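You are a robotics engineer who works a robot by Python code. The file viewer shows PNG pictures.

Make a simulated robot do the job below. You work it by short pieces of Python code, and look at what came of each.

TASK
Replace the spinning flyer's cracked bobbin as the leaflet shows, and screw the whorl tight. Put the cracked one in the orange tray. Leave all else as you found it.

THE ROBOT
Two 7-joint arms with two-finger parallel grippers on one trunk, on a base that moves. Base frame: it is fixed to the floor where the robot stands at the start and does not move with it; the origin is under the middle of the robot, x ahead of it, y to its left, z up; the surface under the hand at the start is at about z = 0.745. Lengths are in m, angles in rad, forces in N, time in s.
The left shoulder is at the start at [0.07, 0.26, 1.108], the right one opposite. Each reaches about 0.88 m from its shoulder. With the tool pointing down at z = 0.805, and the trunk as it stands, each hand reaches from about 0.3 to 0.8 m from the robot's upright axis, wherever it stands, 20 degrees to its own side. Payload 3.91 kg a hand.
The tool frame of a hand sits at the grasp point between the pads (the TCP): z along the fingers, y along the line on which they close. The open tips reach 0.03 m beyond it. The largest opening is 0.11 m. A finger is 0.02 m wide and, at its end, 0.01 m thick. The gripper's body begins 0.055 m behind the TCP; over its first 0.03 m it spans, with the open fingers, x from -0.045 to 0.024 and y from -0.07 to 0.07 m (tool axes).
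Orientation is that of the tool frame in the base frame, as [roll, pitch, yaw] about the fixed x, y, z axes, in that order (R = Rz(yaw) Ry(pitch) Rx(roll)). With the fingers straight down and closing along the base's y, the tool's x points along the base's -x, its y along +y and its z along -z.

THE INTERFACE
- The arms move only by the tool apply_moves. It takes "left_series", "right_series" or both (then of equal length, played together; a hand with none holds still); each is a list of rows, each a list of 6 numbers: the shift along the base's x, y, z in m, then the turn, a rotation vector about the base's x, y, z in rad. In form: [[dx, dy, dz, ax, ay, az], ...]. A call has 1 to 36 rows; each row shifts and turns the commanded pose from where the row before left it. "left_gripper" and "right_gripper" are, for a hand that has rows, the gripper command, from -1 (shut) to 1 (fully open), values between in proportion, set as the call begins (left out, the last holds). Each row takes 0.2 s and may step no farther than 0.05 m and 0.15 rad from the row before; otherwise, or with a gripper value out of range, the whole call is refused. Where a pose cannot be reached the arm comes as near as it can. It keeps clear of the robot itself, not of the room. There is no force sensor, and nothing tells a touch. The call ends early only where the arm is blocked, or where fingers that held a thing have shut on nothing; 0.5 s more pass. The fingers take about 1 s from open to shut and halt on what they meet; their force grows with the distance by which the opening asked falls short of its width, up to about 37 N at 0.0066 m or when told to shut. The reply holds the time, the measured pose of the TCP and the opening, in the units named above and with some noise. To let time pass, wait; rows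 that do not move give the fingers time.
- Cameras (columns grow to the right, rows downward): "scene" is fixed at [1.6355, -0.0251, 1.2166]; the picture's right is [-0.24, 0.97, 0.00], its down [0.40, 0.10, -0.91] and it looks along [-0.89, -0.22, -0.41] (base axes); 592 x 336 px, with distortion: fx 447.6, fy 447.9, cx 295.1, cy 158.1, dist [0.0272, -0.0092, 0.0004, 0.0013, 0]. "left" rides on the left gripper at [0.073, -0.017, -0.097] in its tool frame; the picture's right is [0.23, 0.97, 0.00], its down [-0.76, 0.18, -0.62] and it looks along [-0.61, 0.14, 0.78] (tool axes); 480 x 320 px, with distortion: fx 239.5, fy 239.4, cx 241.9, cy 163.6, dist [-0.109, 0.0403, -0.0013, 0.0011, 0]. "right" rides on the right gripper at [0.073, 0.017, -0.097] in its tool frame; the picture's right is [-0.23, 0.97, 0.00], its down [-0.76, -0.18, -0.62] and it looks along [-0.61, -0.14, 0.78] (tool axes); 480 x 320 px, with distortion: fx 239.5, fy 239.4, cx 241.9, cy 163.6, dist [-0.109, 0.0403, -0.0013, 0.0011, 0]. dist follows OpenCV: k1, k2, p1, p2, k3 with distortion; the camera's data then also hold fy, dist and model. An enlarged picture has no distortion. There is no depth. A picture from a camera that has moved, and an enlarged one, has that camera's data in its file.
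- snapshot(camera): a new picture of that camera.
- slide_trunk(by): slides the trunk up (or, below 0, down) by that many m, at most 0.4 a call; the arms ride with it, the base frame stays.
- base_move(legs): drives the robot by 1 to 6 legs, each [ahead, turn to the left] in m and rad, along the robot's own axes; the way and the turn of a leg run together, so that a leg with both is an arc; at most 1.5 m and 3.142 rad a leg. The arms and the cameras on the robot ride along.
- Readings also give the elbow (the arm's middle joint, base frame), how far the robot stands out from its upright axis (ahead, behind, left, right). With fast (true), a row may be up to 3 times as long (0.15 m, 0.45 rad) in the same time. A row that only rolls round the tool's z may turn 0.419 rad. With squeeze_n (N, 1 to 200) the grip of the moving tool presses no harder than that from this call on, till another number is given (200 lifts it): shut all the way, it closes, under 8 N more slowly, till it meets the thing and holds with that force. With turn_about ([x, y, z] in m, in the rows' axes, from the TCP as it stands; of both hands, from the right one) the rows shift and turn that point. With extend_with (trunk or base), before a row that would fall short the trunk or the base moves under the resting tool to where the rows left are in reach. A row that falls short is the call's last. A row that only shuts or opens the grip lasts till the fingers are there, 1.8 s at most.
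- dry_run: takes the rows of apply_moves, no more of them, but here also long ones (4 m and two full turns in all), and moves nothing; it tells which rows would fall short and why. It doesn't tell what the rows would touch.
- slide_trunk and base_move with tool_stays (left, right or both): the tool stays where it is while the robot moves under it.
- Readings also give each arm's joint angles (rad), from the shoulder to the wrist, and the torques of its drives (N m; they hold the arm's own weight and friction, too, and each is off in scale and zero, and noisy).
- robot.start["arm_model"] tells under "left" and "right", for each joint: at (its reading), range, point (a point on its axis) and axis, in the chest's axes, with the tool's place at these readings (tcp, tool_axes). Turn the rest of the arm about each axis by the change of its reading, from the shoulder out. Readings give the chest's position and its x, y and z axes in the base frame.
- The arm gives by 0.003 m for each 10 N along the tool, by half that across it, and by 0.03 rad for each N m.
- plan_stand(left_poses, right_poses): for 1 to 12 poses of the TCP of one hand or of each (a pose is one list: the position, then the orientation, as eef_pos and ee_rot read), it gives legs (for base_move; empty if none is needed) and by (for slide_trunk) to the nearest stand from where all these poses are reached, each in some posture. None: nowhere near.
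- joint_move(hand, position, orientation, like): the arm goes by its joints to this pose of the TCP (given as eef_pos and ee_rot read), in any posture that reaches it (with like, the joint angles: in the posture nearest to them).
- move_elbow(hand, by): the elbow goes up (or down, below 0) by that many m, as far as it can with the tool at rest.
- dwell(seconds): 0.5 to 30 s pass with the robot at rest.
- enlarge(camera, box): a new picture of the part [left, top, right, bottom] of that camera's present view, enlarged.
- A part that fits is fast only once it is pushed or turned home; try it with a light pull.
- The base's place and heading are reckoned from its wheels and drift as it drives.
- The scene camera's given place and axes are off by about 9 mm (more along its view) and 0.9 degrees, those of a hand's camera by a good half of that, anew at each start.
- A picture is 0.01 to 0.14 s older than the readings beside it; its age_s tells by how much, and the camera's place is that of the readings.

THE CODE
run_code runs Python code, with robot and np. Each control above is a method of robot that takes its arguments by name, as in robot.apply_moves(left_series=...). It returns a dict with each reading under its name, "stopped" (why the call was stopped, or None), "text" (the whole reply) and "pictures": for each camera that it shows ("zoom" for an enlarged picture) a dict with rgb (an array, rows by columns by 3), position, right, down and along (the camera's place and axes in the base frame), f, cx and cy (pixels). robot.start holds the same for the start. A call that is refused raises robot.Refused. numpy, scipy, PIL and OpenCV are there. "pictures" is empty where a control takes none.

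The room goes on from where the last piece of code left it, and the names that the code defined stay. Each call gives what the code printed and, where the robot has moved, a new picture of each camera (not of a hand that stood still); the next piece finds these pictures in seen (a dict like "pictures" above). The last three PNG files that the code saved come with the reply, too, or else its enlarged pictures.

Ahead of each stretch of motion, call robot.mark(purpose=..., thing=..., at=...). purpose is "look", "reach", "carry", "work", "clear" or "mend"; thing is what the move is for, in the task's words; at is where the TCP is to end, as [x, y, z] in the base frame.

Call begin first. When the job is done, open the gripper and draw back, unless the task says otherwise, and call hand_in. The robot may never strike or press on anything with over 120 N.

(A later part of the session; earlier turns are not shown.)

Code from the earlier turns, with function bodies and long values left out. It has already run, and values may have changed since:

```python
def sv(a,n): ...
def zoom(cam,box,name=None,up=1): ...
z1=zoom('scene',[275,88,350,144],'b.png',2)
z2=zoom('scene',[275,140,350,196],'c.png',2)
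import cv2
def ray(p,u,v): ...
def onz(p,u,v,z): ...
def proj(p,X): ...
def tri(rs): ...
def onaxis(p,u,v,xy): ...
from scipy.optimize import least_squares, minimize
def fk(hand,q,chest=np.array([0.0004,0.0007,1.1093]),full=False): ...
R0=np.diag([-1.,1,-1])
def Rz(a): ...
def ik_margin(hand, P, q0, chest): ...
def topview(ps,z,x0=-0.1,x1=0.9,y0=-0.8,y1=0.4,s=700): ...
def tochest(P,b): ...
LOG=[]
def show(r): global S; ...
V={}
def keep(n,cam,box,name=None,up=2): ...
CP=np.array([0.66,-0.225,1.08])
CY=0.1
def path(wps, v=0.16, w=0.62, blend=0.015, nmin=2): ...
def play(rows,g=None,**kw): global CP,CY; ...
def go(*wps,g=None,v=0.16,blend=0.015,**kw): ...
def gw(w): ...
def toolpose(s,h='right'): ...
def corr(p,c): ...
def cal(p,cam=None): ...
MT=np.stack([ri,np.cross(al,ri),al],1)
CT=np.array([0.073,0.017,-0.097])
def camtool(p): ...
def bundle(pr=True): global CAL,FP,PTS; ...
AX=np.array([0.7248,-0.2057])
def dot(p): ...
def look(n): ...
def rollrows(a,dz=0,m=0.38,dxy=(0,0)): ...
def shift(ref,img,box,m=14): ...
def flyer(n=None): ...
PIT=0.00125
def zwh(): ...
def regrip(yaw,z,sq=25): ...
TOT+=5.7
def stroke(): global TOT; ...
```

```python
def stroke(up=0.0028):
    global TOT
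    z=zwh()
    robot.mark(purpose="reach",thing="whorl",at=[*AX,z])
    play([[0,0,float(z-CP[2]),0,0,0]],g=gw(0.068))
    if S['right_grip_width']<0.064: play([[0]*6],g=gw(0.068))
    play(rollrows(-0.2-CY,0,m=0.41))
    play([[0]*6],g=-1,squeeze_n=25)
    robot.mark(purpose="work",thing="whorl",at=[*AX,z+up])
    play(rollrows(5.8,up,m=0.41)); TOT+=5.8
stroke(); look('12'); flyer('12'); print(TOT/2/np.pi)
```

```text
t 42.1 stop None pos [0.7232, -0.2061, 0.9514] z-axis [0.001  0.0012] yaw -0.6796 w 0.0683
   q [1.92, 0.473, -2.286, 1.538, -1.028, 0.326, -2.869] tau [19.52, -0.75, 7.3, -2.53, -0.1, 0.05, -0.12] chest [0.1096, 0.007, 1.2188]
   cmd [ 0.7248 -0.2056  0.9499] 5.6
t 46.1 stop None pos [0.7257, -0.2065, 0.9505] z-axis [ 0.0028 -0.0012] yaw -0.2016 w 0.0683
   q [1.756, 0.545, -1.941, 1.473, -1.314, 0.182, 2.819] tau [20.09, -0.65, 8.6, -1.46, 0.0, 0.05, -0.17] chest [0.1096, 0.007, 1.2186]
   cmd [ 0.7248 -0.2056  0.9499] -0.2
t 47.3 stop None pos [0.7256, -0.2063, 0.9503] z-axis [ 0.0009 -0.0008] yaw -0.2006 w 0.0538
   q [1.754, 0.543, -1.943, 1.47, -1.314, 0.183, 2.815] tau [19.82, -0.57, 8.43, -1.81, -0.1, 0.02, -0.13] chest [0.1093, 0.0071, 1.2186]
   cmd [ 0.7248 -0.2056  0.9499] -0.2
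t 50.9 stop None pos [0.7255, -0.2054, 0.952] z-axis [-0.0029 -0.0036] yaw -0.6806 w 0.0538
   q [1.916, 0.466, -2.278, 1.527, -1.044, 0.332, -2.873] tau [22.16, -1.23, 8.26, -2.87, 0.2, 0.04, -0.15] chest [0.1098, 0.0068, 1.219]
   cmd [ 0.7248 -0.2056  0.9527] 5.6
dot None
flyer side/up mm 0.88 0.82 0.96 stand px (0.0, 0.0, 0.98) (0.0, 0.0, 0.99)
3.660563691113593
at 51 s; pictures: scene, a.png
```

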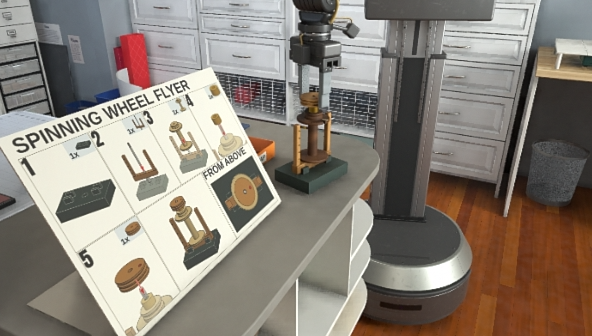

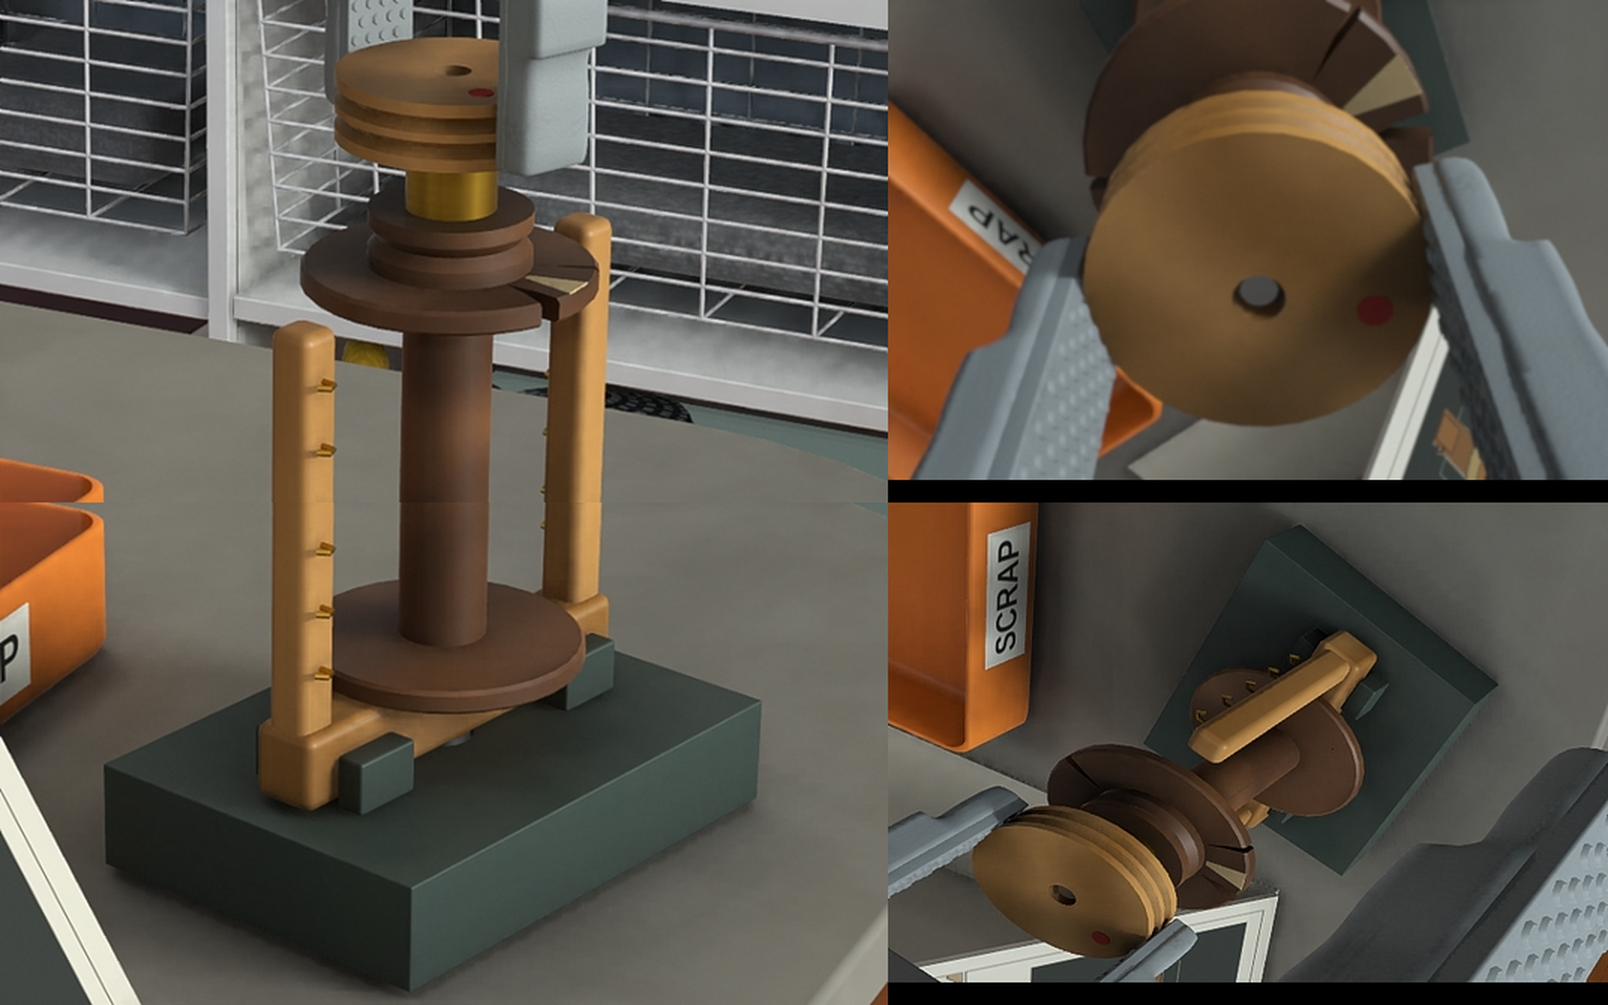

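```python
import io,contextlib
for i in range(3):
    with contextlib.redirect_stdout(io.StringIO()): stroke(0.0032)
    print(round(TOT/2/np.pi,2),S['right_eef_pos'],CP,S['right_grip_width'],S['right_joint angles'],S['right_joint torques'])
    if flyer()<0.6: break
look('13')
```

```text
4.58 [0.7244, -0.2062, 0.9548] [ 0.7248 -0.2056  0.9543] 0.0538 [1.918, 0.482, -2.262, 1.539, -1.052, 0.318, -2.873] [20.24, -0.12, 7.68, -2.76, -0.1, 0.01, -0.02]
flyer side/up mm 0.61 -0.0 0.98 stand px (0.0, 0.0, 0.99) (0.0, 0.0, 0.99)
dot [305. 229.]
at 61 s; pictures: scene, a.png
```

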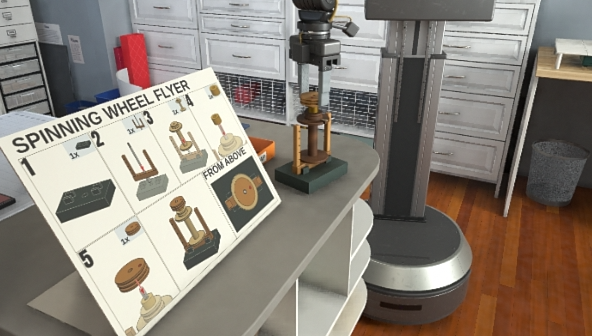

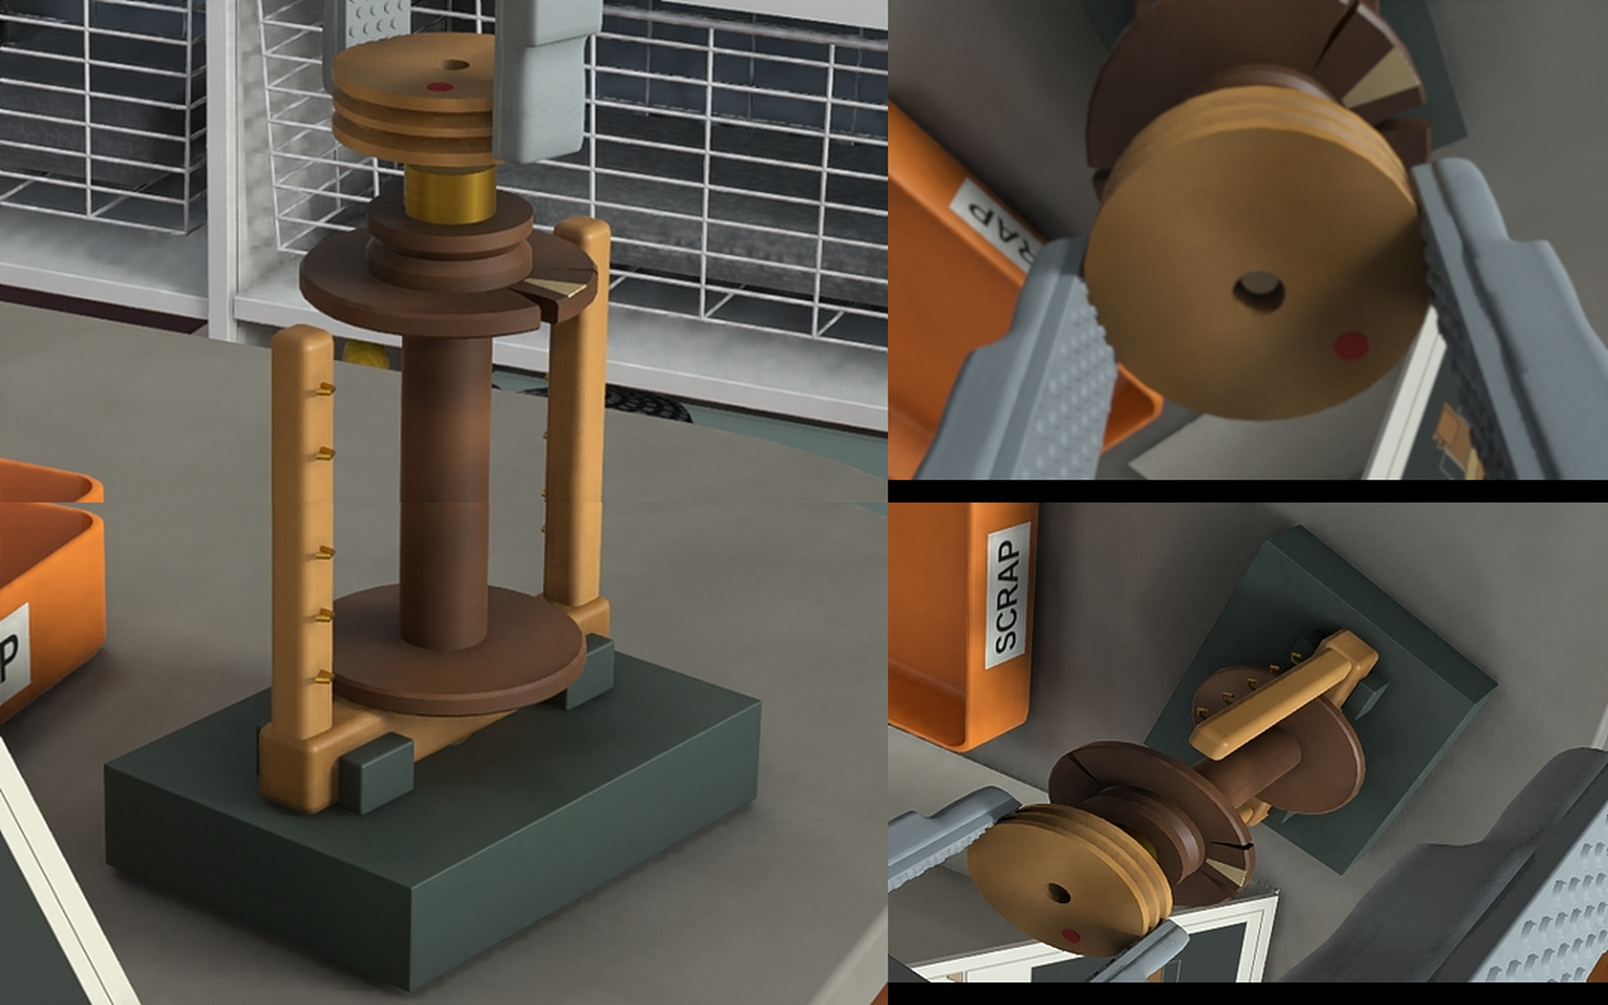

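```python
WS=np.array([0.555,-0.17]); SS=np.array([0.55,-0.31])
robot.mark(purpose="carry",thing="whorl",at=[*WS,0.778])
go([*CP[:2],0.9595,5.6],v=0.03)
if flyer()<1.0:
    go([*CP[:2],0.992,5.6],[0.60,-0.18,0.985,5.6],[*WS,0.90,5.6],[*WS,0.788,5.6],v=0.15,blend=0.008)
    keep('s14','scene',[275,88,350,144],'a.png'); keep('s14w','scene',[310,135,385,177],'b.png'); keep('l14','left',[40,0,160,80],'c.png'); keep('r14','right',[140,60,340,195]); flyer()
```

```text
t 61.3 stop None pos [0.7252, -0.2071, 0.96] z-axis [0.0054 0.0002] yaw -0.6856 w 0.0538
   q [1.929, 0.482, -2.26, 1.539, -1.061, 0.328, -2.871] tau [19.95, -1.45, 7.62, -2.99, -0.12, 0.09, -0.13] chest [0.1102, 0.0073, 1.2179]
   cmd [ 0.7248 -0.2056  0.9595] 5.6
flyer side/up mm 0.61 -0.0 0.99 stand px (0.0, 0.0, 0.99) (0.0, 0.0, 0.99)
t 64.6 stop None pos [0.5523, -0.1699, 0.7869] z-axis [ 0.0027 -0.003 ] yaw -0.6876 w 0.0538
   q [1.531, 0.51, -2.201, 1.979, -0.976, -0.276, -2.508] tau [17.25, 0.68, 7.2, 1.4, 0.0, -0.08, -0.06] chest [0.1103, 0.0073, 1.2179]
   cmd [ 0.555 -0.17   0.788] 5.6
flyer side/up mm 0.35 -0.0 0.99 stand px (0.0, 0.0, 0.96) (0.0, 0.25, 0.99)
at 65 s; pictures: scene, right, a.png, b.png, c.png
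```

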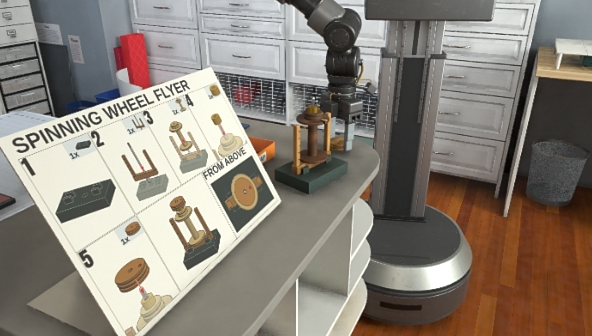

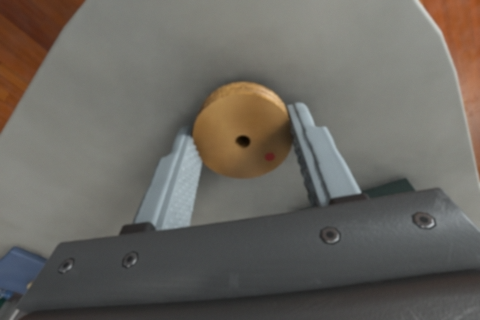

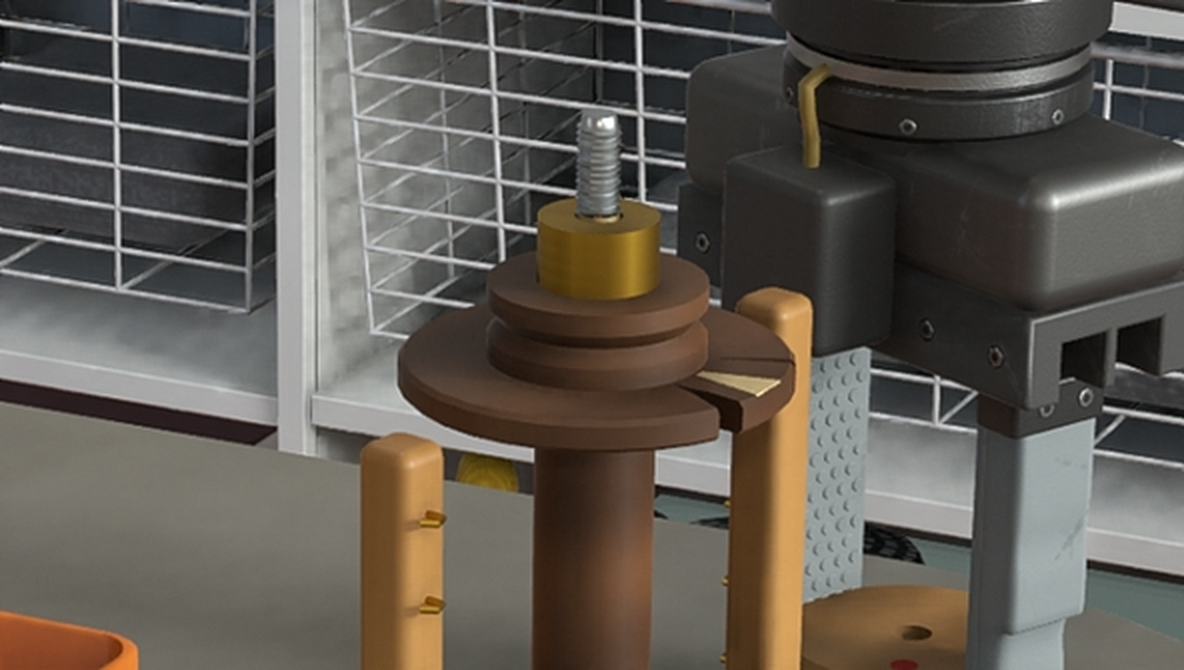

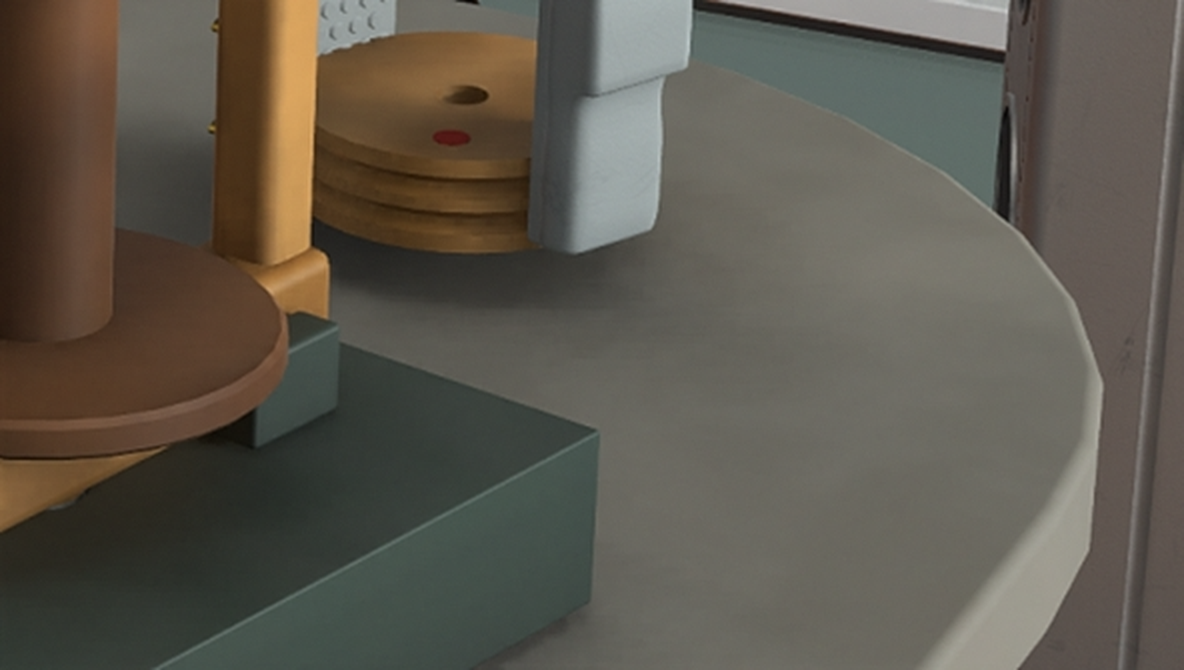

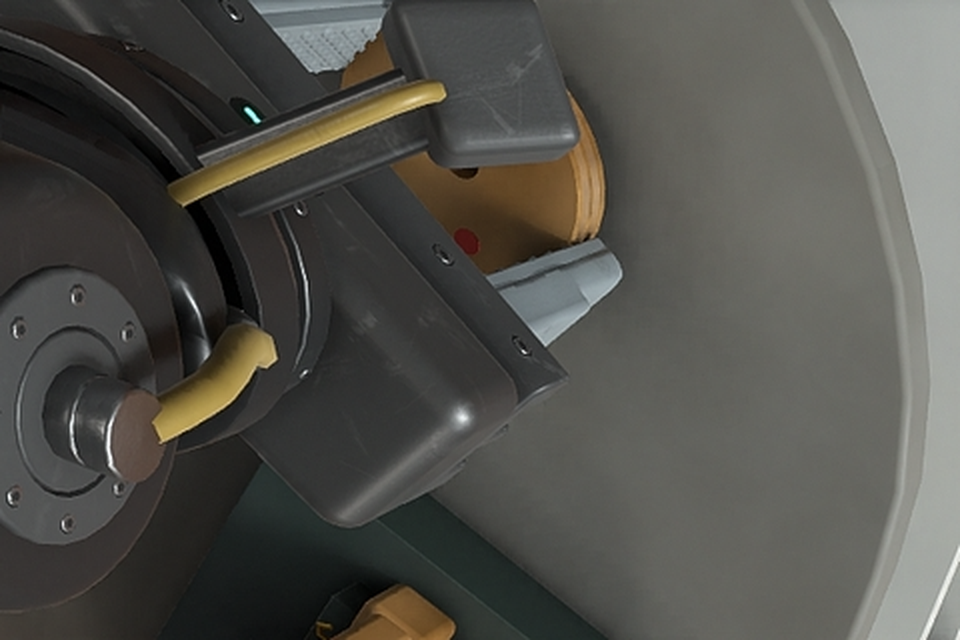

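```python
from scipy.ndimage import map_coordinates
def intool(p):
    return corr(dict(p,position=CT,right=MT[:,0],down=MT[:,1],along=MT[:,2]),CAL['right'])
def fitcircle(p,c,r,free='xyz',arcs=((0,360),),srch=(8,4,2),draw=None):
    th=np.radians(np.concatenate([np.arange(a,b,3.) for a,b in arcs])); x=np.r_[c,r].astype(float); idx=['xyzr'.index(k) for k in free]
    im=cv2.GaussianBlur(p['rgb'].astype(np.float32),(0,0),0.8)
    def pts(x,th): return proj(p,np.stack([x[0]+x[3]*np.cos(th),x[1]+x[3]*np.sin(th),np.full_like(th,x[2])],1))
    for s in srch:
        q=pts(x,th); t=pts(x,th+0.01)-q; n=np.stack([t[:,1],-t[:,0]],1); n/=np.linalg.norm(n,axis=1)[:,None]
        o=np.arange(-s,s+.01,0.25); G=q[:,None]+o[None,:,None]*n[:,None]
        pr=np.stack([map_coordinates(im[...,k],[G[...,1],G[...,0]],order=3,mode='nearest') for k in range(3)],-1)
        g=np.linalg.norm(np.gradient(pr,axis=1),axis=2); e=q+o[g.argmax(1)][:,None]*n
        def res(y):
            z=x.copy(); z[idx]=y; return ((pts(z,th)-e)*n).sum(1)
        so=least_squares(res,x[idx],loss='cauchy',f_scale=0.5,x_scale=0.001); x[idx]=so.x
    if draw:
        I=cv2.resize(p['rgb'],None,fx=2,fy=2,interpolation=cv2.INTER_CUBIC)
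        for u,v in pts(x,th): cv2.circle(I,(int(round(2*u+.5)),int(round(2*v+.5))),1,(0,255,0),-1)
        sv(I,draw)
    return x,round(float(np.median(np.abs(so.fun))),2)
for n in ['r5','r8','r11','r13','r14']:
    p=intool(V[n]); x,e=fitcircle(p,[0,0,0.017],0.028,arcs=((-50,50),(125,235)),draw='a.png'); print(n,x,e,fitcircle(p,x[:3],0.0043,'xyr',srch=(3,2)))
def fkpose(s):
    A=np.array(s['chest axes']).T; p,R=fk('right',s['right_joint angles'],np.zeros(3)); return A@p+s['chest position'],A@R
for s in LOG[-3:]: print(fkpose(s)[0],s['right_eef_pos'])
c=cal(V['s14']); print('spacer top',onaxis(c,599/2,216/2,AX)[0],'tip',onaxis(c,599/2,114/2,AX)[0])
print('stand bottom corners',onaxis(cal(z2),547/2,652/2,PTS['B'][:2])[0],onaxis(cal(z2),1009/2,393/2,PTS['C'][:2])[0])
print('whorl hole',tri([ray(cal(V['s14w']),451/2,138/2),ray(cal(V['l14']),466/2,241/2)]))
```

```text
r5 [-0.     -0.0002  0.0147  0.028 ] 0.24 (array([ 0.0003, -0.    ,  0.0147,  0.004 ]), 0.27)
r8 [-0.0001 -0.0001  0.0149  0.028 ] 0.22 (array([0.0001, 0.0001, 0.0149, 0.0042]), 0.37)
r11 [0.0008 0.0002 0.0126 0.028 ] 0.24 (array([0.0001, 0.0002, 0.0126, 0.0042]), 0.25)
r13 [ 0.0002 -0.0002  0.0168  0.028 ] 0.24 (array([ 0.0003, -0.0001,  0.0168,  0.0042]), 0.25)
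r14 [ 0.0003 -0.0002  0.0167  0.028 ] 0.22 (array([ 0.0002, -0.0001,  0.0167,  0.0042]), 0.04)
[ 0.7246 -0.2063  0.955 ] [0.7244, -0.2062, 0.9548]
[ 0.725  -0.2067  0.9611] [0.7252, -0.2071, 0.96]
[ 0.5536 -0.1701  0.7875] [0.5523, -0.1699, 0.7869]
spacer top [ 0.7247 -0.2053  0.9141] tip [ 0.7248 -0.2057  0.9328]
stand bottom corners [ 0.8091 -0.1938  0.7467] [ 0.6871 -0.1288  0.747 ]
whorl hole (array([ 0.5731, -0.1678,  0.7702]), [np.float64(0.0006310386796320824), np.float64(0.0006310386796320052)])
at 65 s; pictures: a.png
```

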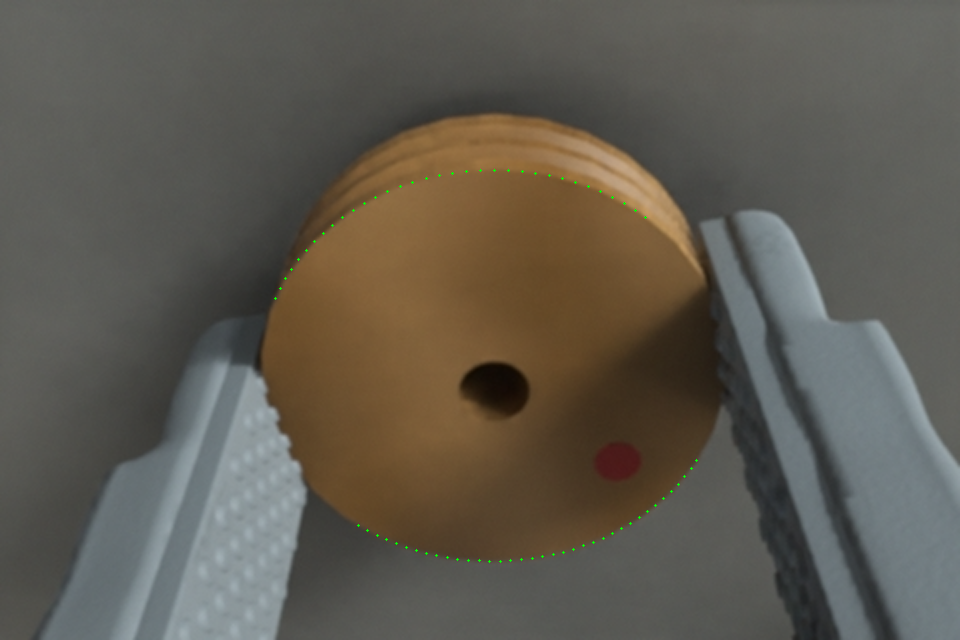

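```python
go([*WS,0.7777,5.6],v=0.04)
robot.mark(purpose="clear",thing="whorl",at=[*WS,0.90])
play([[0]*6],g=gw(0.072))
keep('r15','right',[140,60,340,195]); print(fitcircle(intool(V['r15']),[0,0,0.017],0.028,arcs=((-50,50),(125,235))))
robot.mark(purpose="reach",thing="spacer",at=[*AX,0.9345])
rows=path([[*WS,0.90,5.6],[0.60,-0.18,0.985,5.55],[*AX,0.99,5.5],[*AX,0.9345,5.5]],v=0.15,blend=0.01)
play(rows[:5]+rows[5:])
look('16')
```

```text
t 65.4 stop None pos [0.5556, -0.1696, 0.777] z-axis [ 0.0035 -0.0021] yaw -0.6876 w 0.0538
   q [1.51, 0.504, -2.204, 1.953, -0.962, -0.284, -2.529] tau [17.16, 0.69, 6.95, 1.24, 0.01, -0.06, -0.11] chest [0.1103, 0.0074, 1.2179]
   cmd [ 0.555  -0.17    0.7777] 5.6
t 66.2 stop None pos [0.5553, -0.1697, 0.777] z-axis [ 0.0035 -0.0021] yaw -0.6876 w 0.0718
   q [1.51, 0.506, -2.204, 1.953, -0.962, -0.284, -2.529] tau [16.21, 0.67, 6.85, 0.83, -0.03, 0.03, -0.1] chest [0.1103, 0.0074, 1.2179]
   cmd [ 0.555  -0.17    0.7777] 5.6
(array([ 0.0007, -0.0007,  0.0169,  0.028 ]), 0.19)
t 69.8 stop None pos [0.7249, -0.2057, 0.9346] z-axis [0.0011 0.0025] yaw -0.7816 w 0.0718
   q [1.833, 0.496, -2.171, 1.497, -1.112, 0.262, -2.815] tau [20.55, -1.07, 7.87, -2.42, 0.01, 0.04, -0.12] chest [0.1117, 0.0076, 1.2191]
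   cmd [ 0.7248 -0.2057  0.9345] 5.5
dot None
at 70 s; pictures: scene, right, a.png
```

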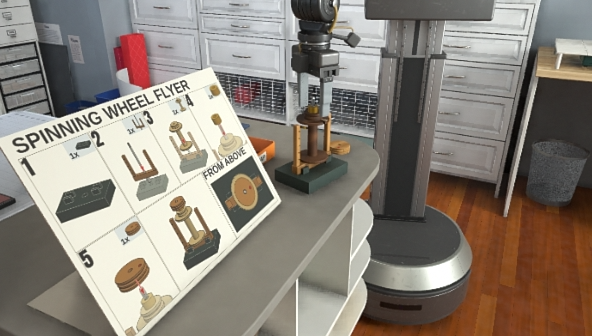

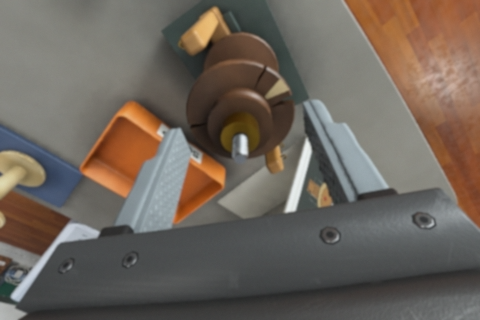

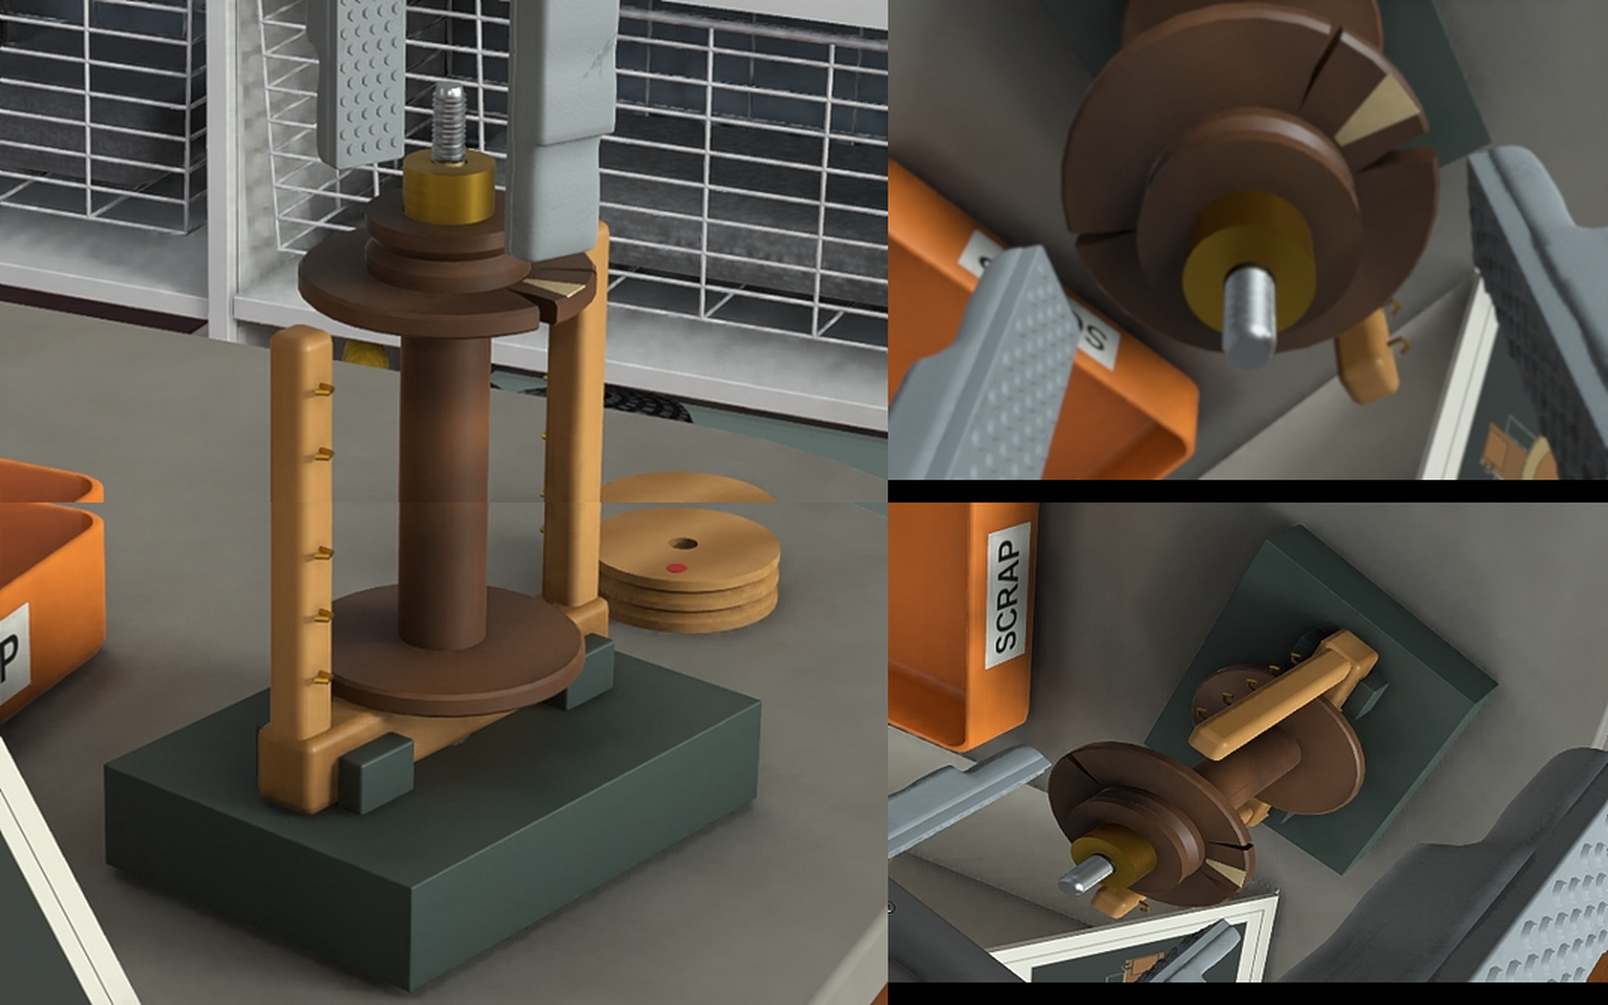

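```python
p=intool(V['r16'])
print('spacer',fitcircle(p,[0,-0.001,0.020],0.011,arcs=((70,150),(215,300)),draw='a.png'))
print('spacer xyr',fitcircle(p,[0,-0.001,0.020],0.011,'xyr',arcs=((70,150),(215,300))))
print('pulley',fitcircle(p,[0,-0.001,0.032],0.020,arcs=((-100,110),),srch=(4,3,2),draw='b.png'))
keep('r16c','right',[0,100,130,260],'c.png')
c=cal(V['s16']); P,R=toolpose(S)
print(proj(c,[P+R@[sx*.01,sy*0.0366,0.03] for sx in(-1,1) for sy in(-1,1)])*1.5)
```

```text
spacer (array([ 0.0006, -0.0016,  0.0195,  0.011 ]), 0.03)
spacer xyr (array([ 0.0003, -0.0017,  0.02  ,  0.011 ]), 0.03)
pulley (array([-0.0001, -0.0018,  0.0326,  0.02  ]), 0.26)
[[330.2233 166.4172]
 [498.3573 250.2787]
 [399.2906 153.4422]
 [569.9439 235.6583]]
at 70 s; pictures: a.png, b.png, c.png
```

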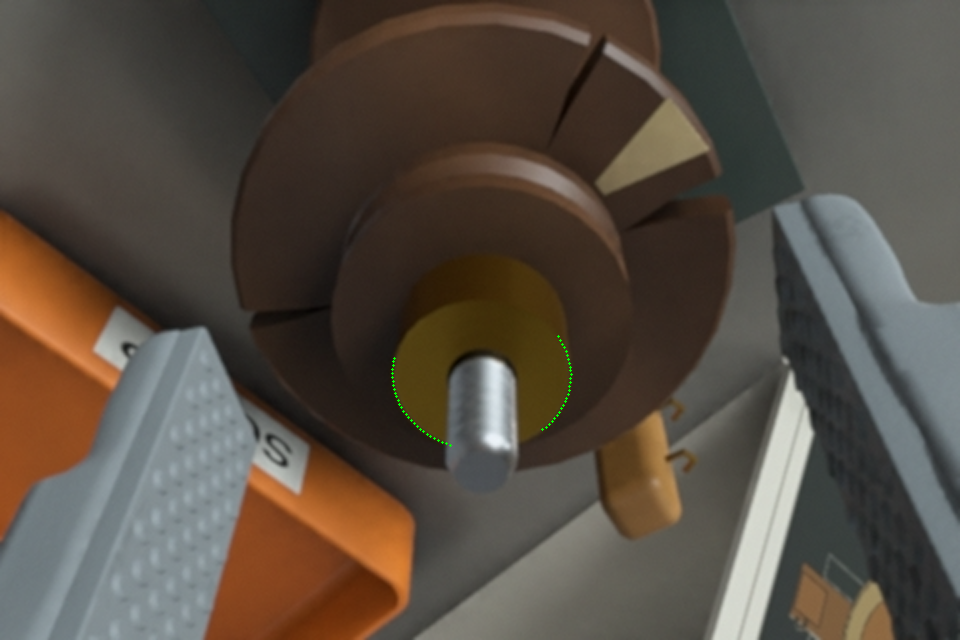

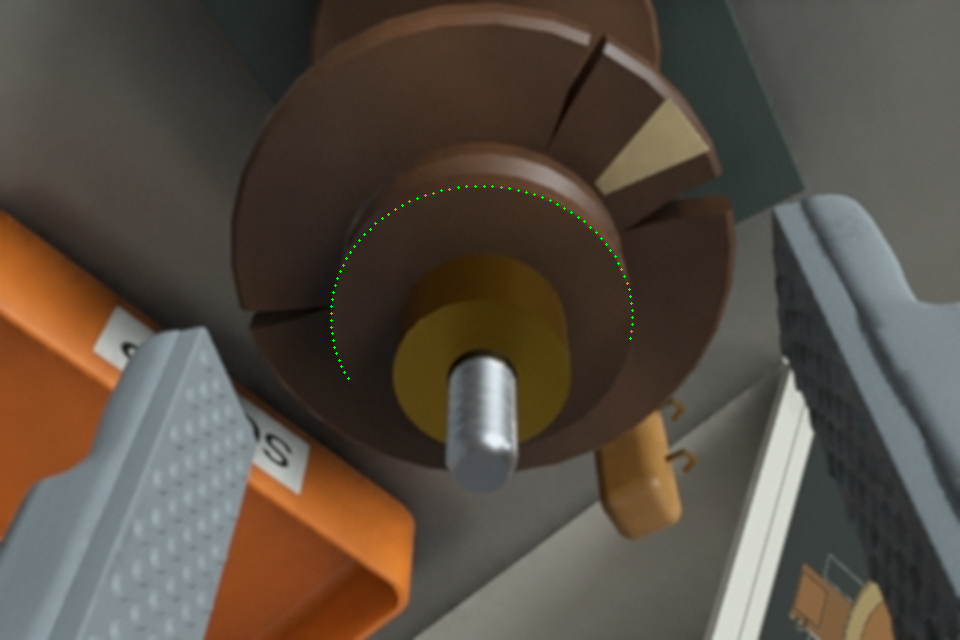

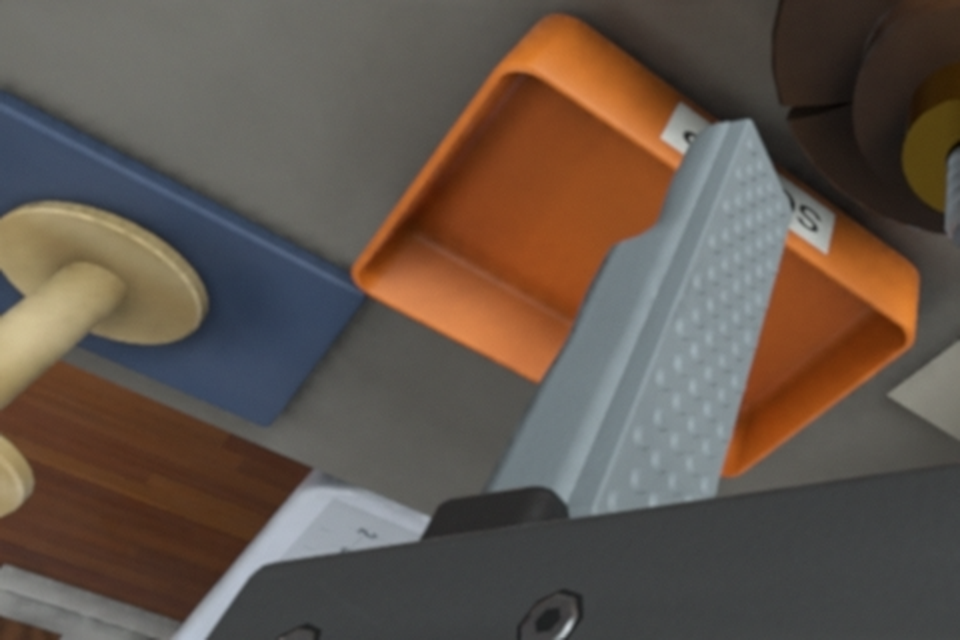

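```python
def t2b(v): return Rz(CY)@R0@np.array(v,float)
play([[*t2b([0,-0.0014,0]),0,0,0]]+[[0]*6]*3,g=-1,squeeze_n=15)
if S['right_grip_width']>0.023: play([[0]*6],g=-1)
keep('r17','right',[170,80,310,175],'b.png'); flyer()
if 0.018<S['right_grip_width']<0.023:
    robot.mark(purpose="carry",thing="spacer",at=[*SS,0.7775])
    go([*AX-[0.0005,0.0005],0.944,CY],v=0.03)
    look('18'); flyer('18')
```

```text
t 71.2 stop None pos [0.7251, -0.206, 0.9346] z-axis [0.0011 0.0025] yaw -0.7816 w 0.0475
   q [1.833, 0.501, -2.171, 1.504, -1.112, 0.26, -2.813] tau [20.57, -0.33, 8.25, -2.37, -0.03, -0.03, -0.07] chest [0.1117, 0.0077, 1.2191]
   cmd [ 0.7238 -0.2067  0.9345] 5.5
t 72.0 stop None pos [0.7254, -0.2062, 0.9351] z-axis [0.0011 0.0025] yaw -0.7816 w 0.0317
   q [1.834, 0.501, -2.171, 1.503, -1.114, 0.262, -2.815] tau [19.72, -0.29, 7.68, -2.36, 0.0, -0.05, -0.13] chest [0.1116, 0.0077, 1.2191]
   cmd [ 0.7238 -0.2067  0.9345] 5.5
flyer side/up mm 0.35 -0.0 0.99 stand px (0.0, 0.0, 0.99) (0.0, 0.0, 0.99)
at 72 s; pictures: scene, right, b.png
```

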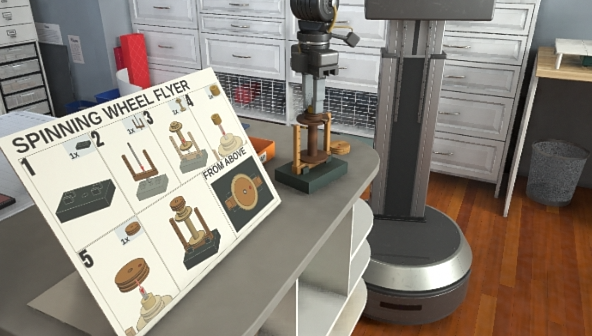

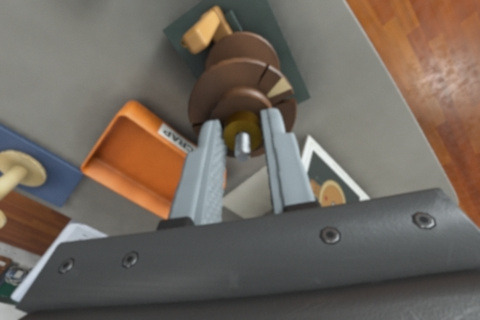

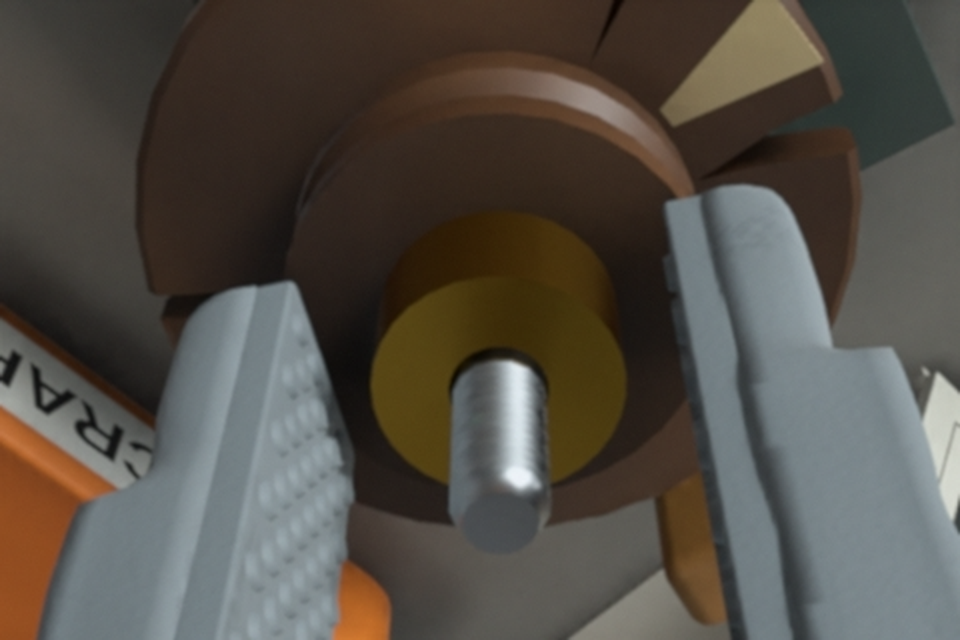

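```python
print(fitcircle(intool(V['r17']),[0,-0.0005,0.020],0.011,'xyr',arcs=((70,150),(215,300))))
play([[0]*6],g=-1,squeeze_n=15)
if 0.018<S['right_grip_width']<0.023:
    robot.mark(purpose="carry",thing="spacer",at=[*SS,0.7775])
    go([*CP[:2],0.944,CY],v=0.03)
look('18'); flyer('18')
```

```text
(array([ 0.0009, -0.0001,  0.02  ,  0.011 ]), 0.02)
t 72.9 stop None pos [0.7252, -0.206, 0.9354] z-axis [-0.0017  0.0025] yaw -0.7836 w 0.0197
   q [1.834, 0.503, -2.169, 1.504, -1.114, 0.262, -2.813] tau [19.61, -0.75, 8.24, -2.15, 0.02, -0.01, -0.05] chest [0.1116, 0.0077, 1.2191]
   cmd [ 0.7238 -0.2067  0.9345] 5.5
t 73.7 stop None pos [0.7244, -0.2059, 0.9445] z-axis [-0.0003  0.0011] yaw -0.7836 w 0.0197
   q [1.852, 0.506, -2.166, 1.513, -1.126, 0.272, -2.813] tau [19.94, -0.79, 7.69, -2.44, -0.11, 0.14, -0.08] chest [0.1115, 0.0077, 1.2191]
   cmd [ 0.7238 -0.2067  0.944 ] 5.5
dot [437.6 313.8]
flyer side/up mm 0.0 0.09 0.99 stand px (0.0, 0.0, 0.99) (0.0, 0.0, 0.99)
at 74 s; pictures: scene, right, a.png
```

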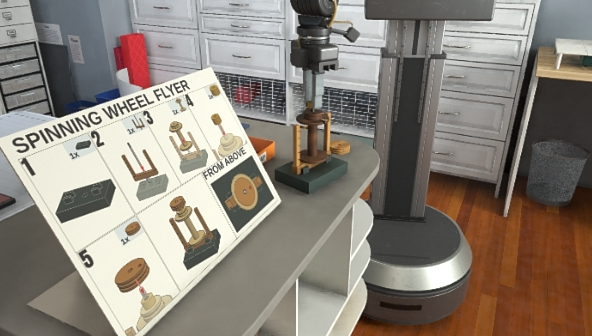

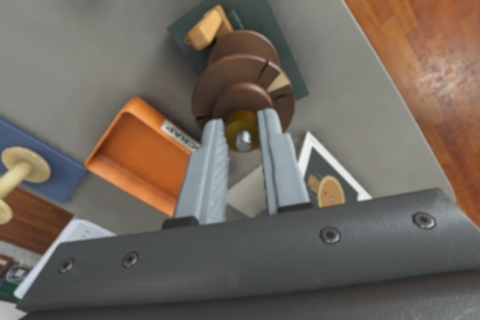

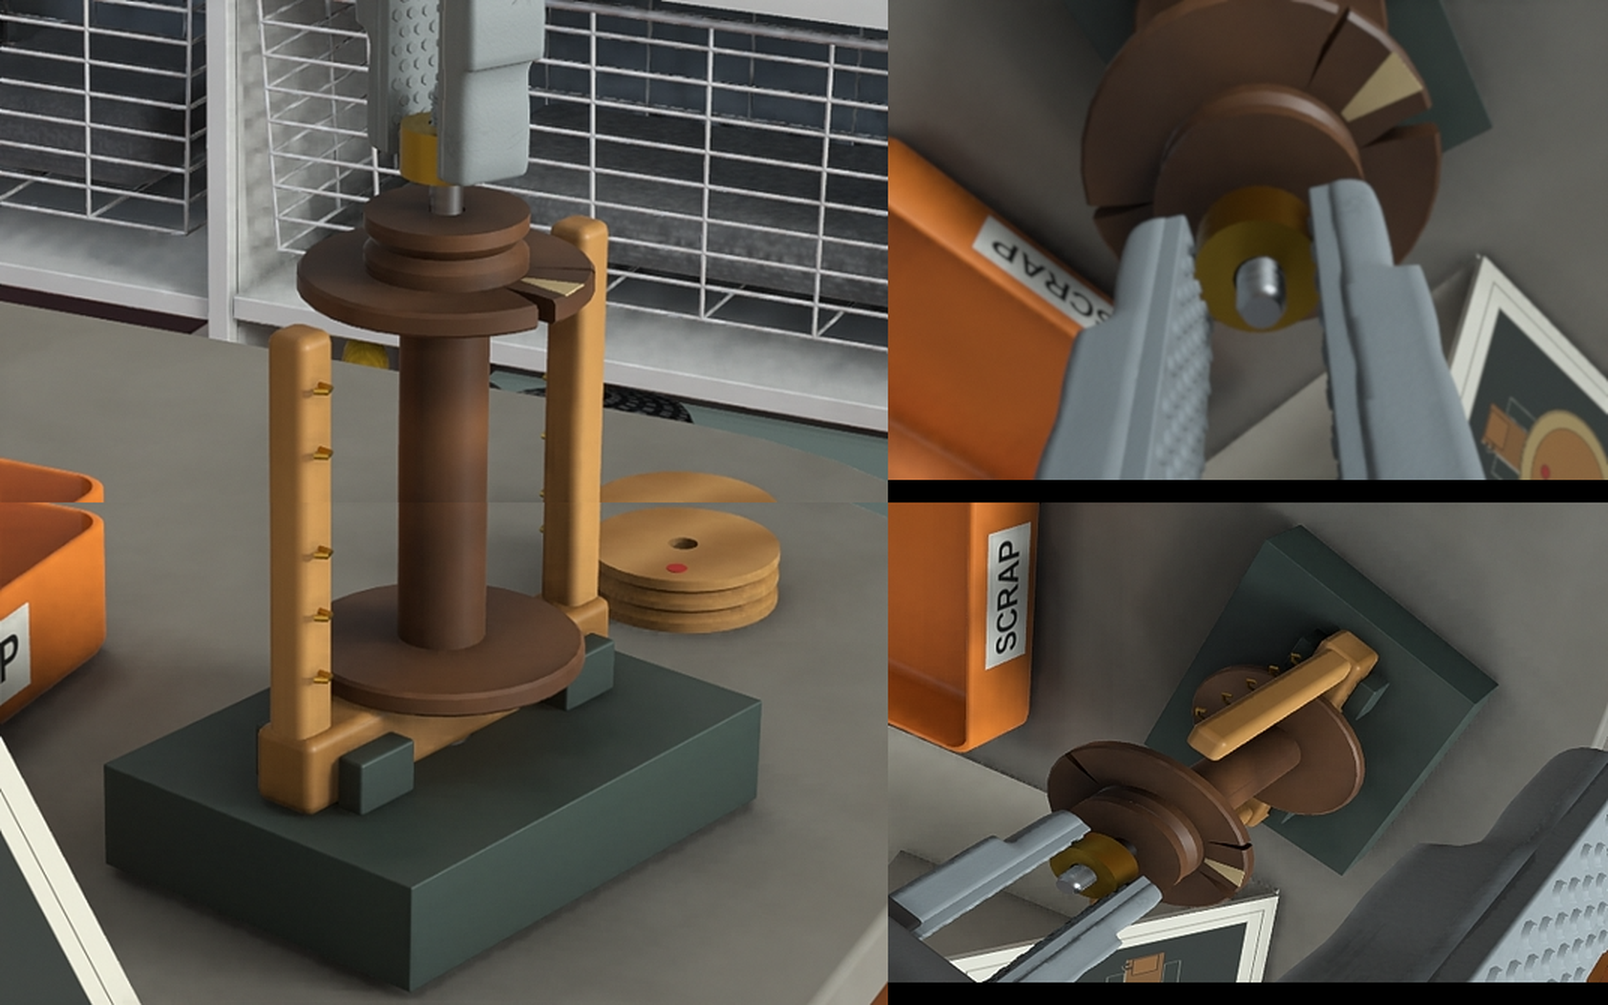

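```python
rows=path([[*CP[:2],0.995,5.5],[0.60,-0.28,0.985,5.4],[*SS,0.90,5.35],[*SS,0.7775,5.35]],v=0.14,blend=0.007)
print(robot.dry_run(right_series=rows)['text'])
play(rows)
keep('r19','right',[170,80,310,175],'a.png'); keep('s19','scene',[255,125,330,167],'b.png')
print(fitcircle(intool(V['r19']),[0,0,0.020],0.011,'xyz',arcs=((-50,50),(130,230))),fitcircle(intool(V['r18']),[0,0,0.020],0.011,'xyz',arcs=((-50,50),(130,230))))
```

```text
every row is in reach
t 77.5 stop None pos [0.5522, -0.311, 0.778] z-axis [ 0.0017 -0.0013] yaw -0.9316 w 0.0197
   q [1.473, 0.916, -2.152, 1.965, -0.97, -0.295, -2.683] tau [12.42, 2.22, 6.58, 1.27, -0.01, 0.08, -0.16] chest [0.1098, 0.007, 1.2166]
   cmd [ 0.55   -0.31    0.7775] 5.35
(array([ 0.0003, -0.    ,  0.0207,  0.011 ]), 0.02) (array([ 0.0003, -0.0001,  0.0209,  0.011 ]), 0.25)
at 78 s; pictures: scene, right, a.png, b.png
```

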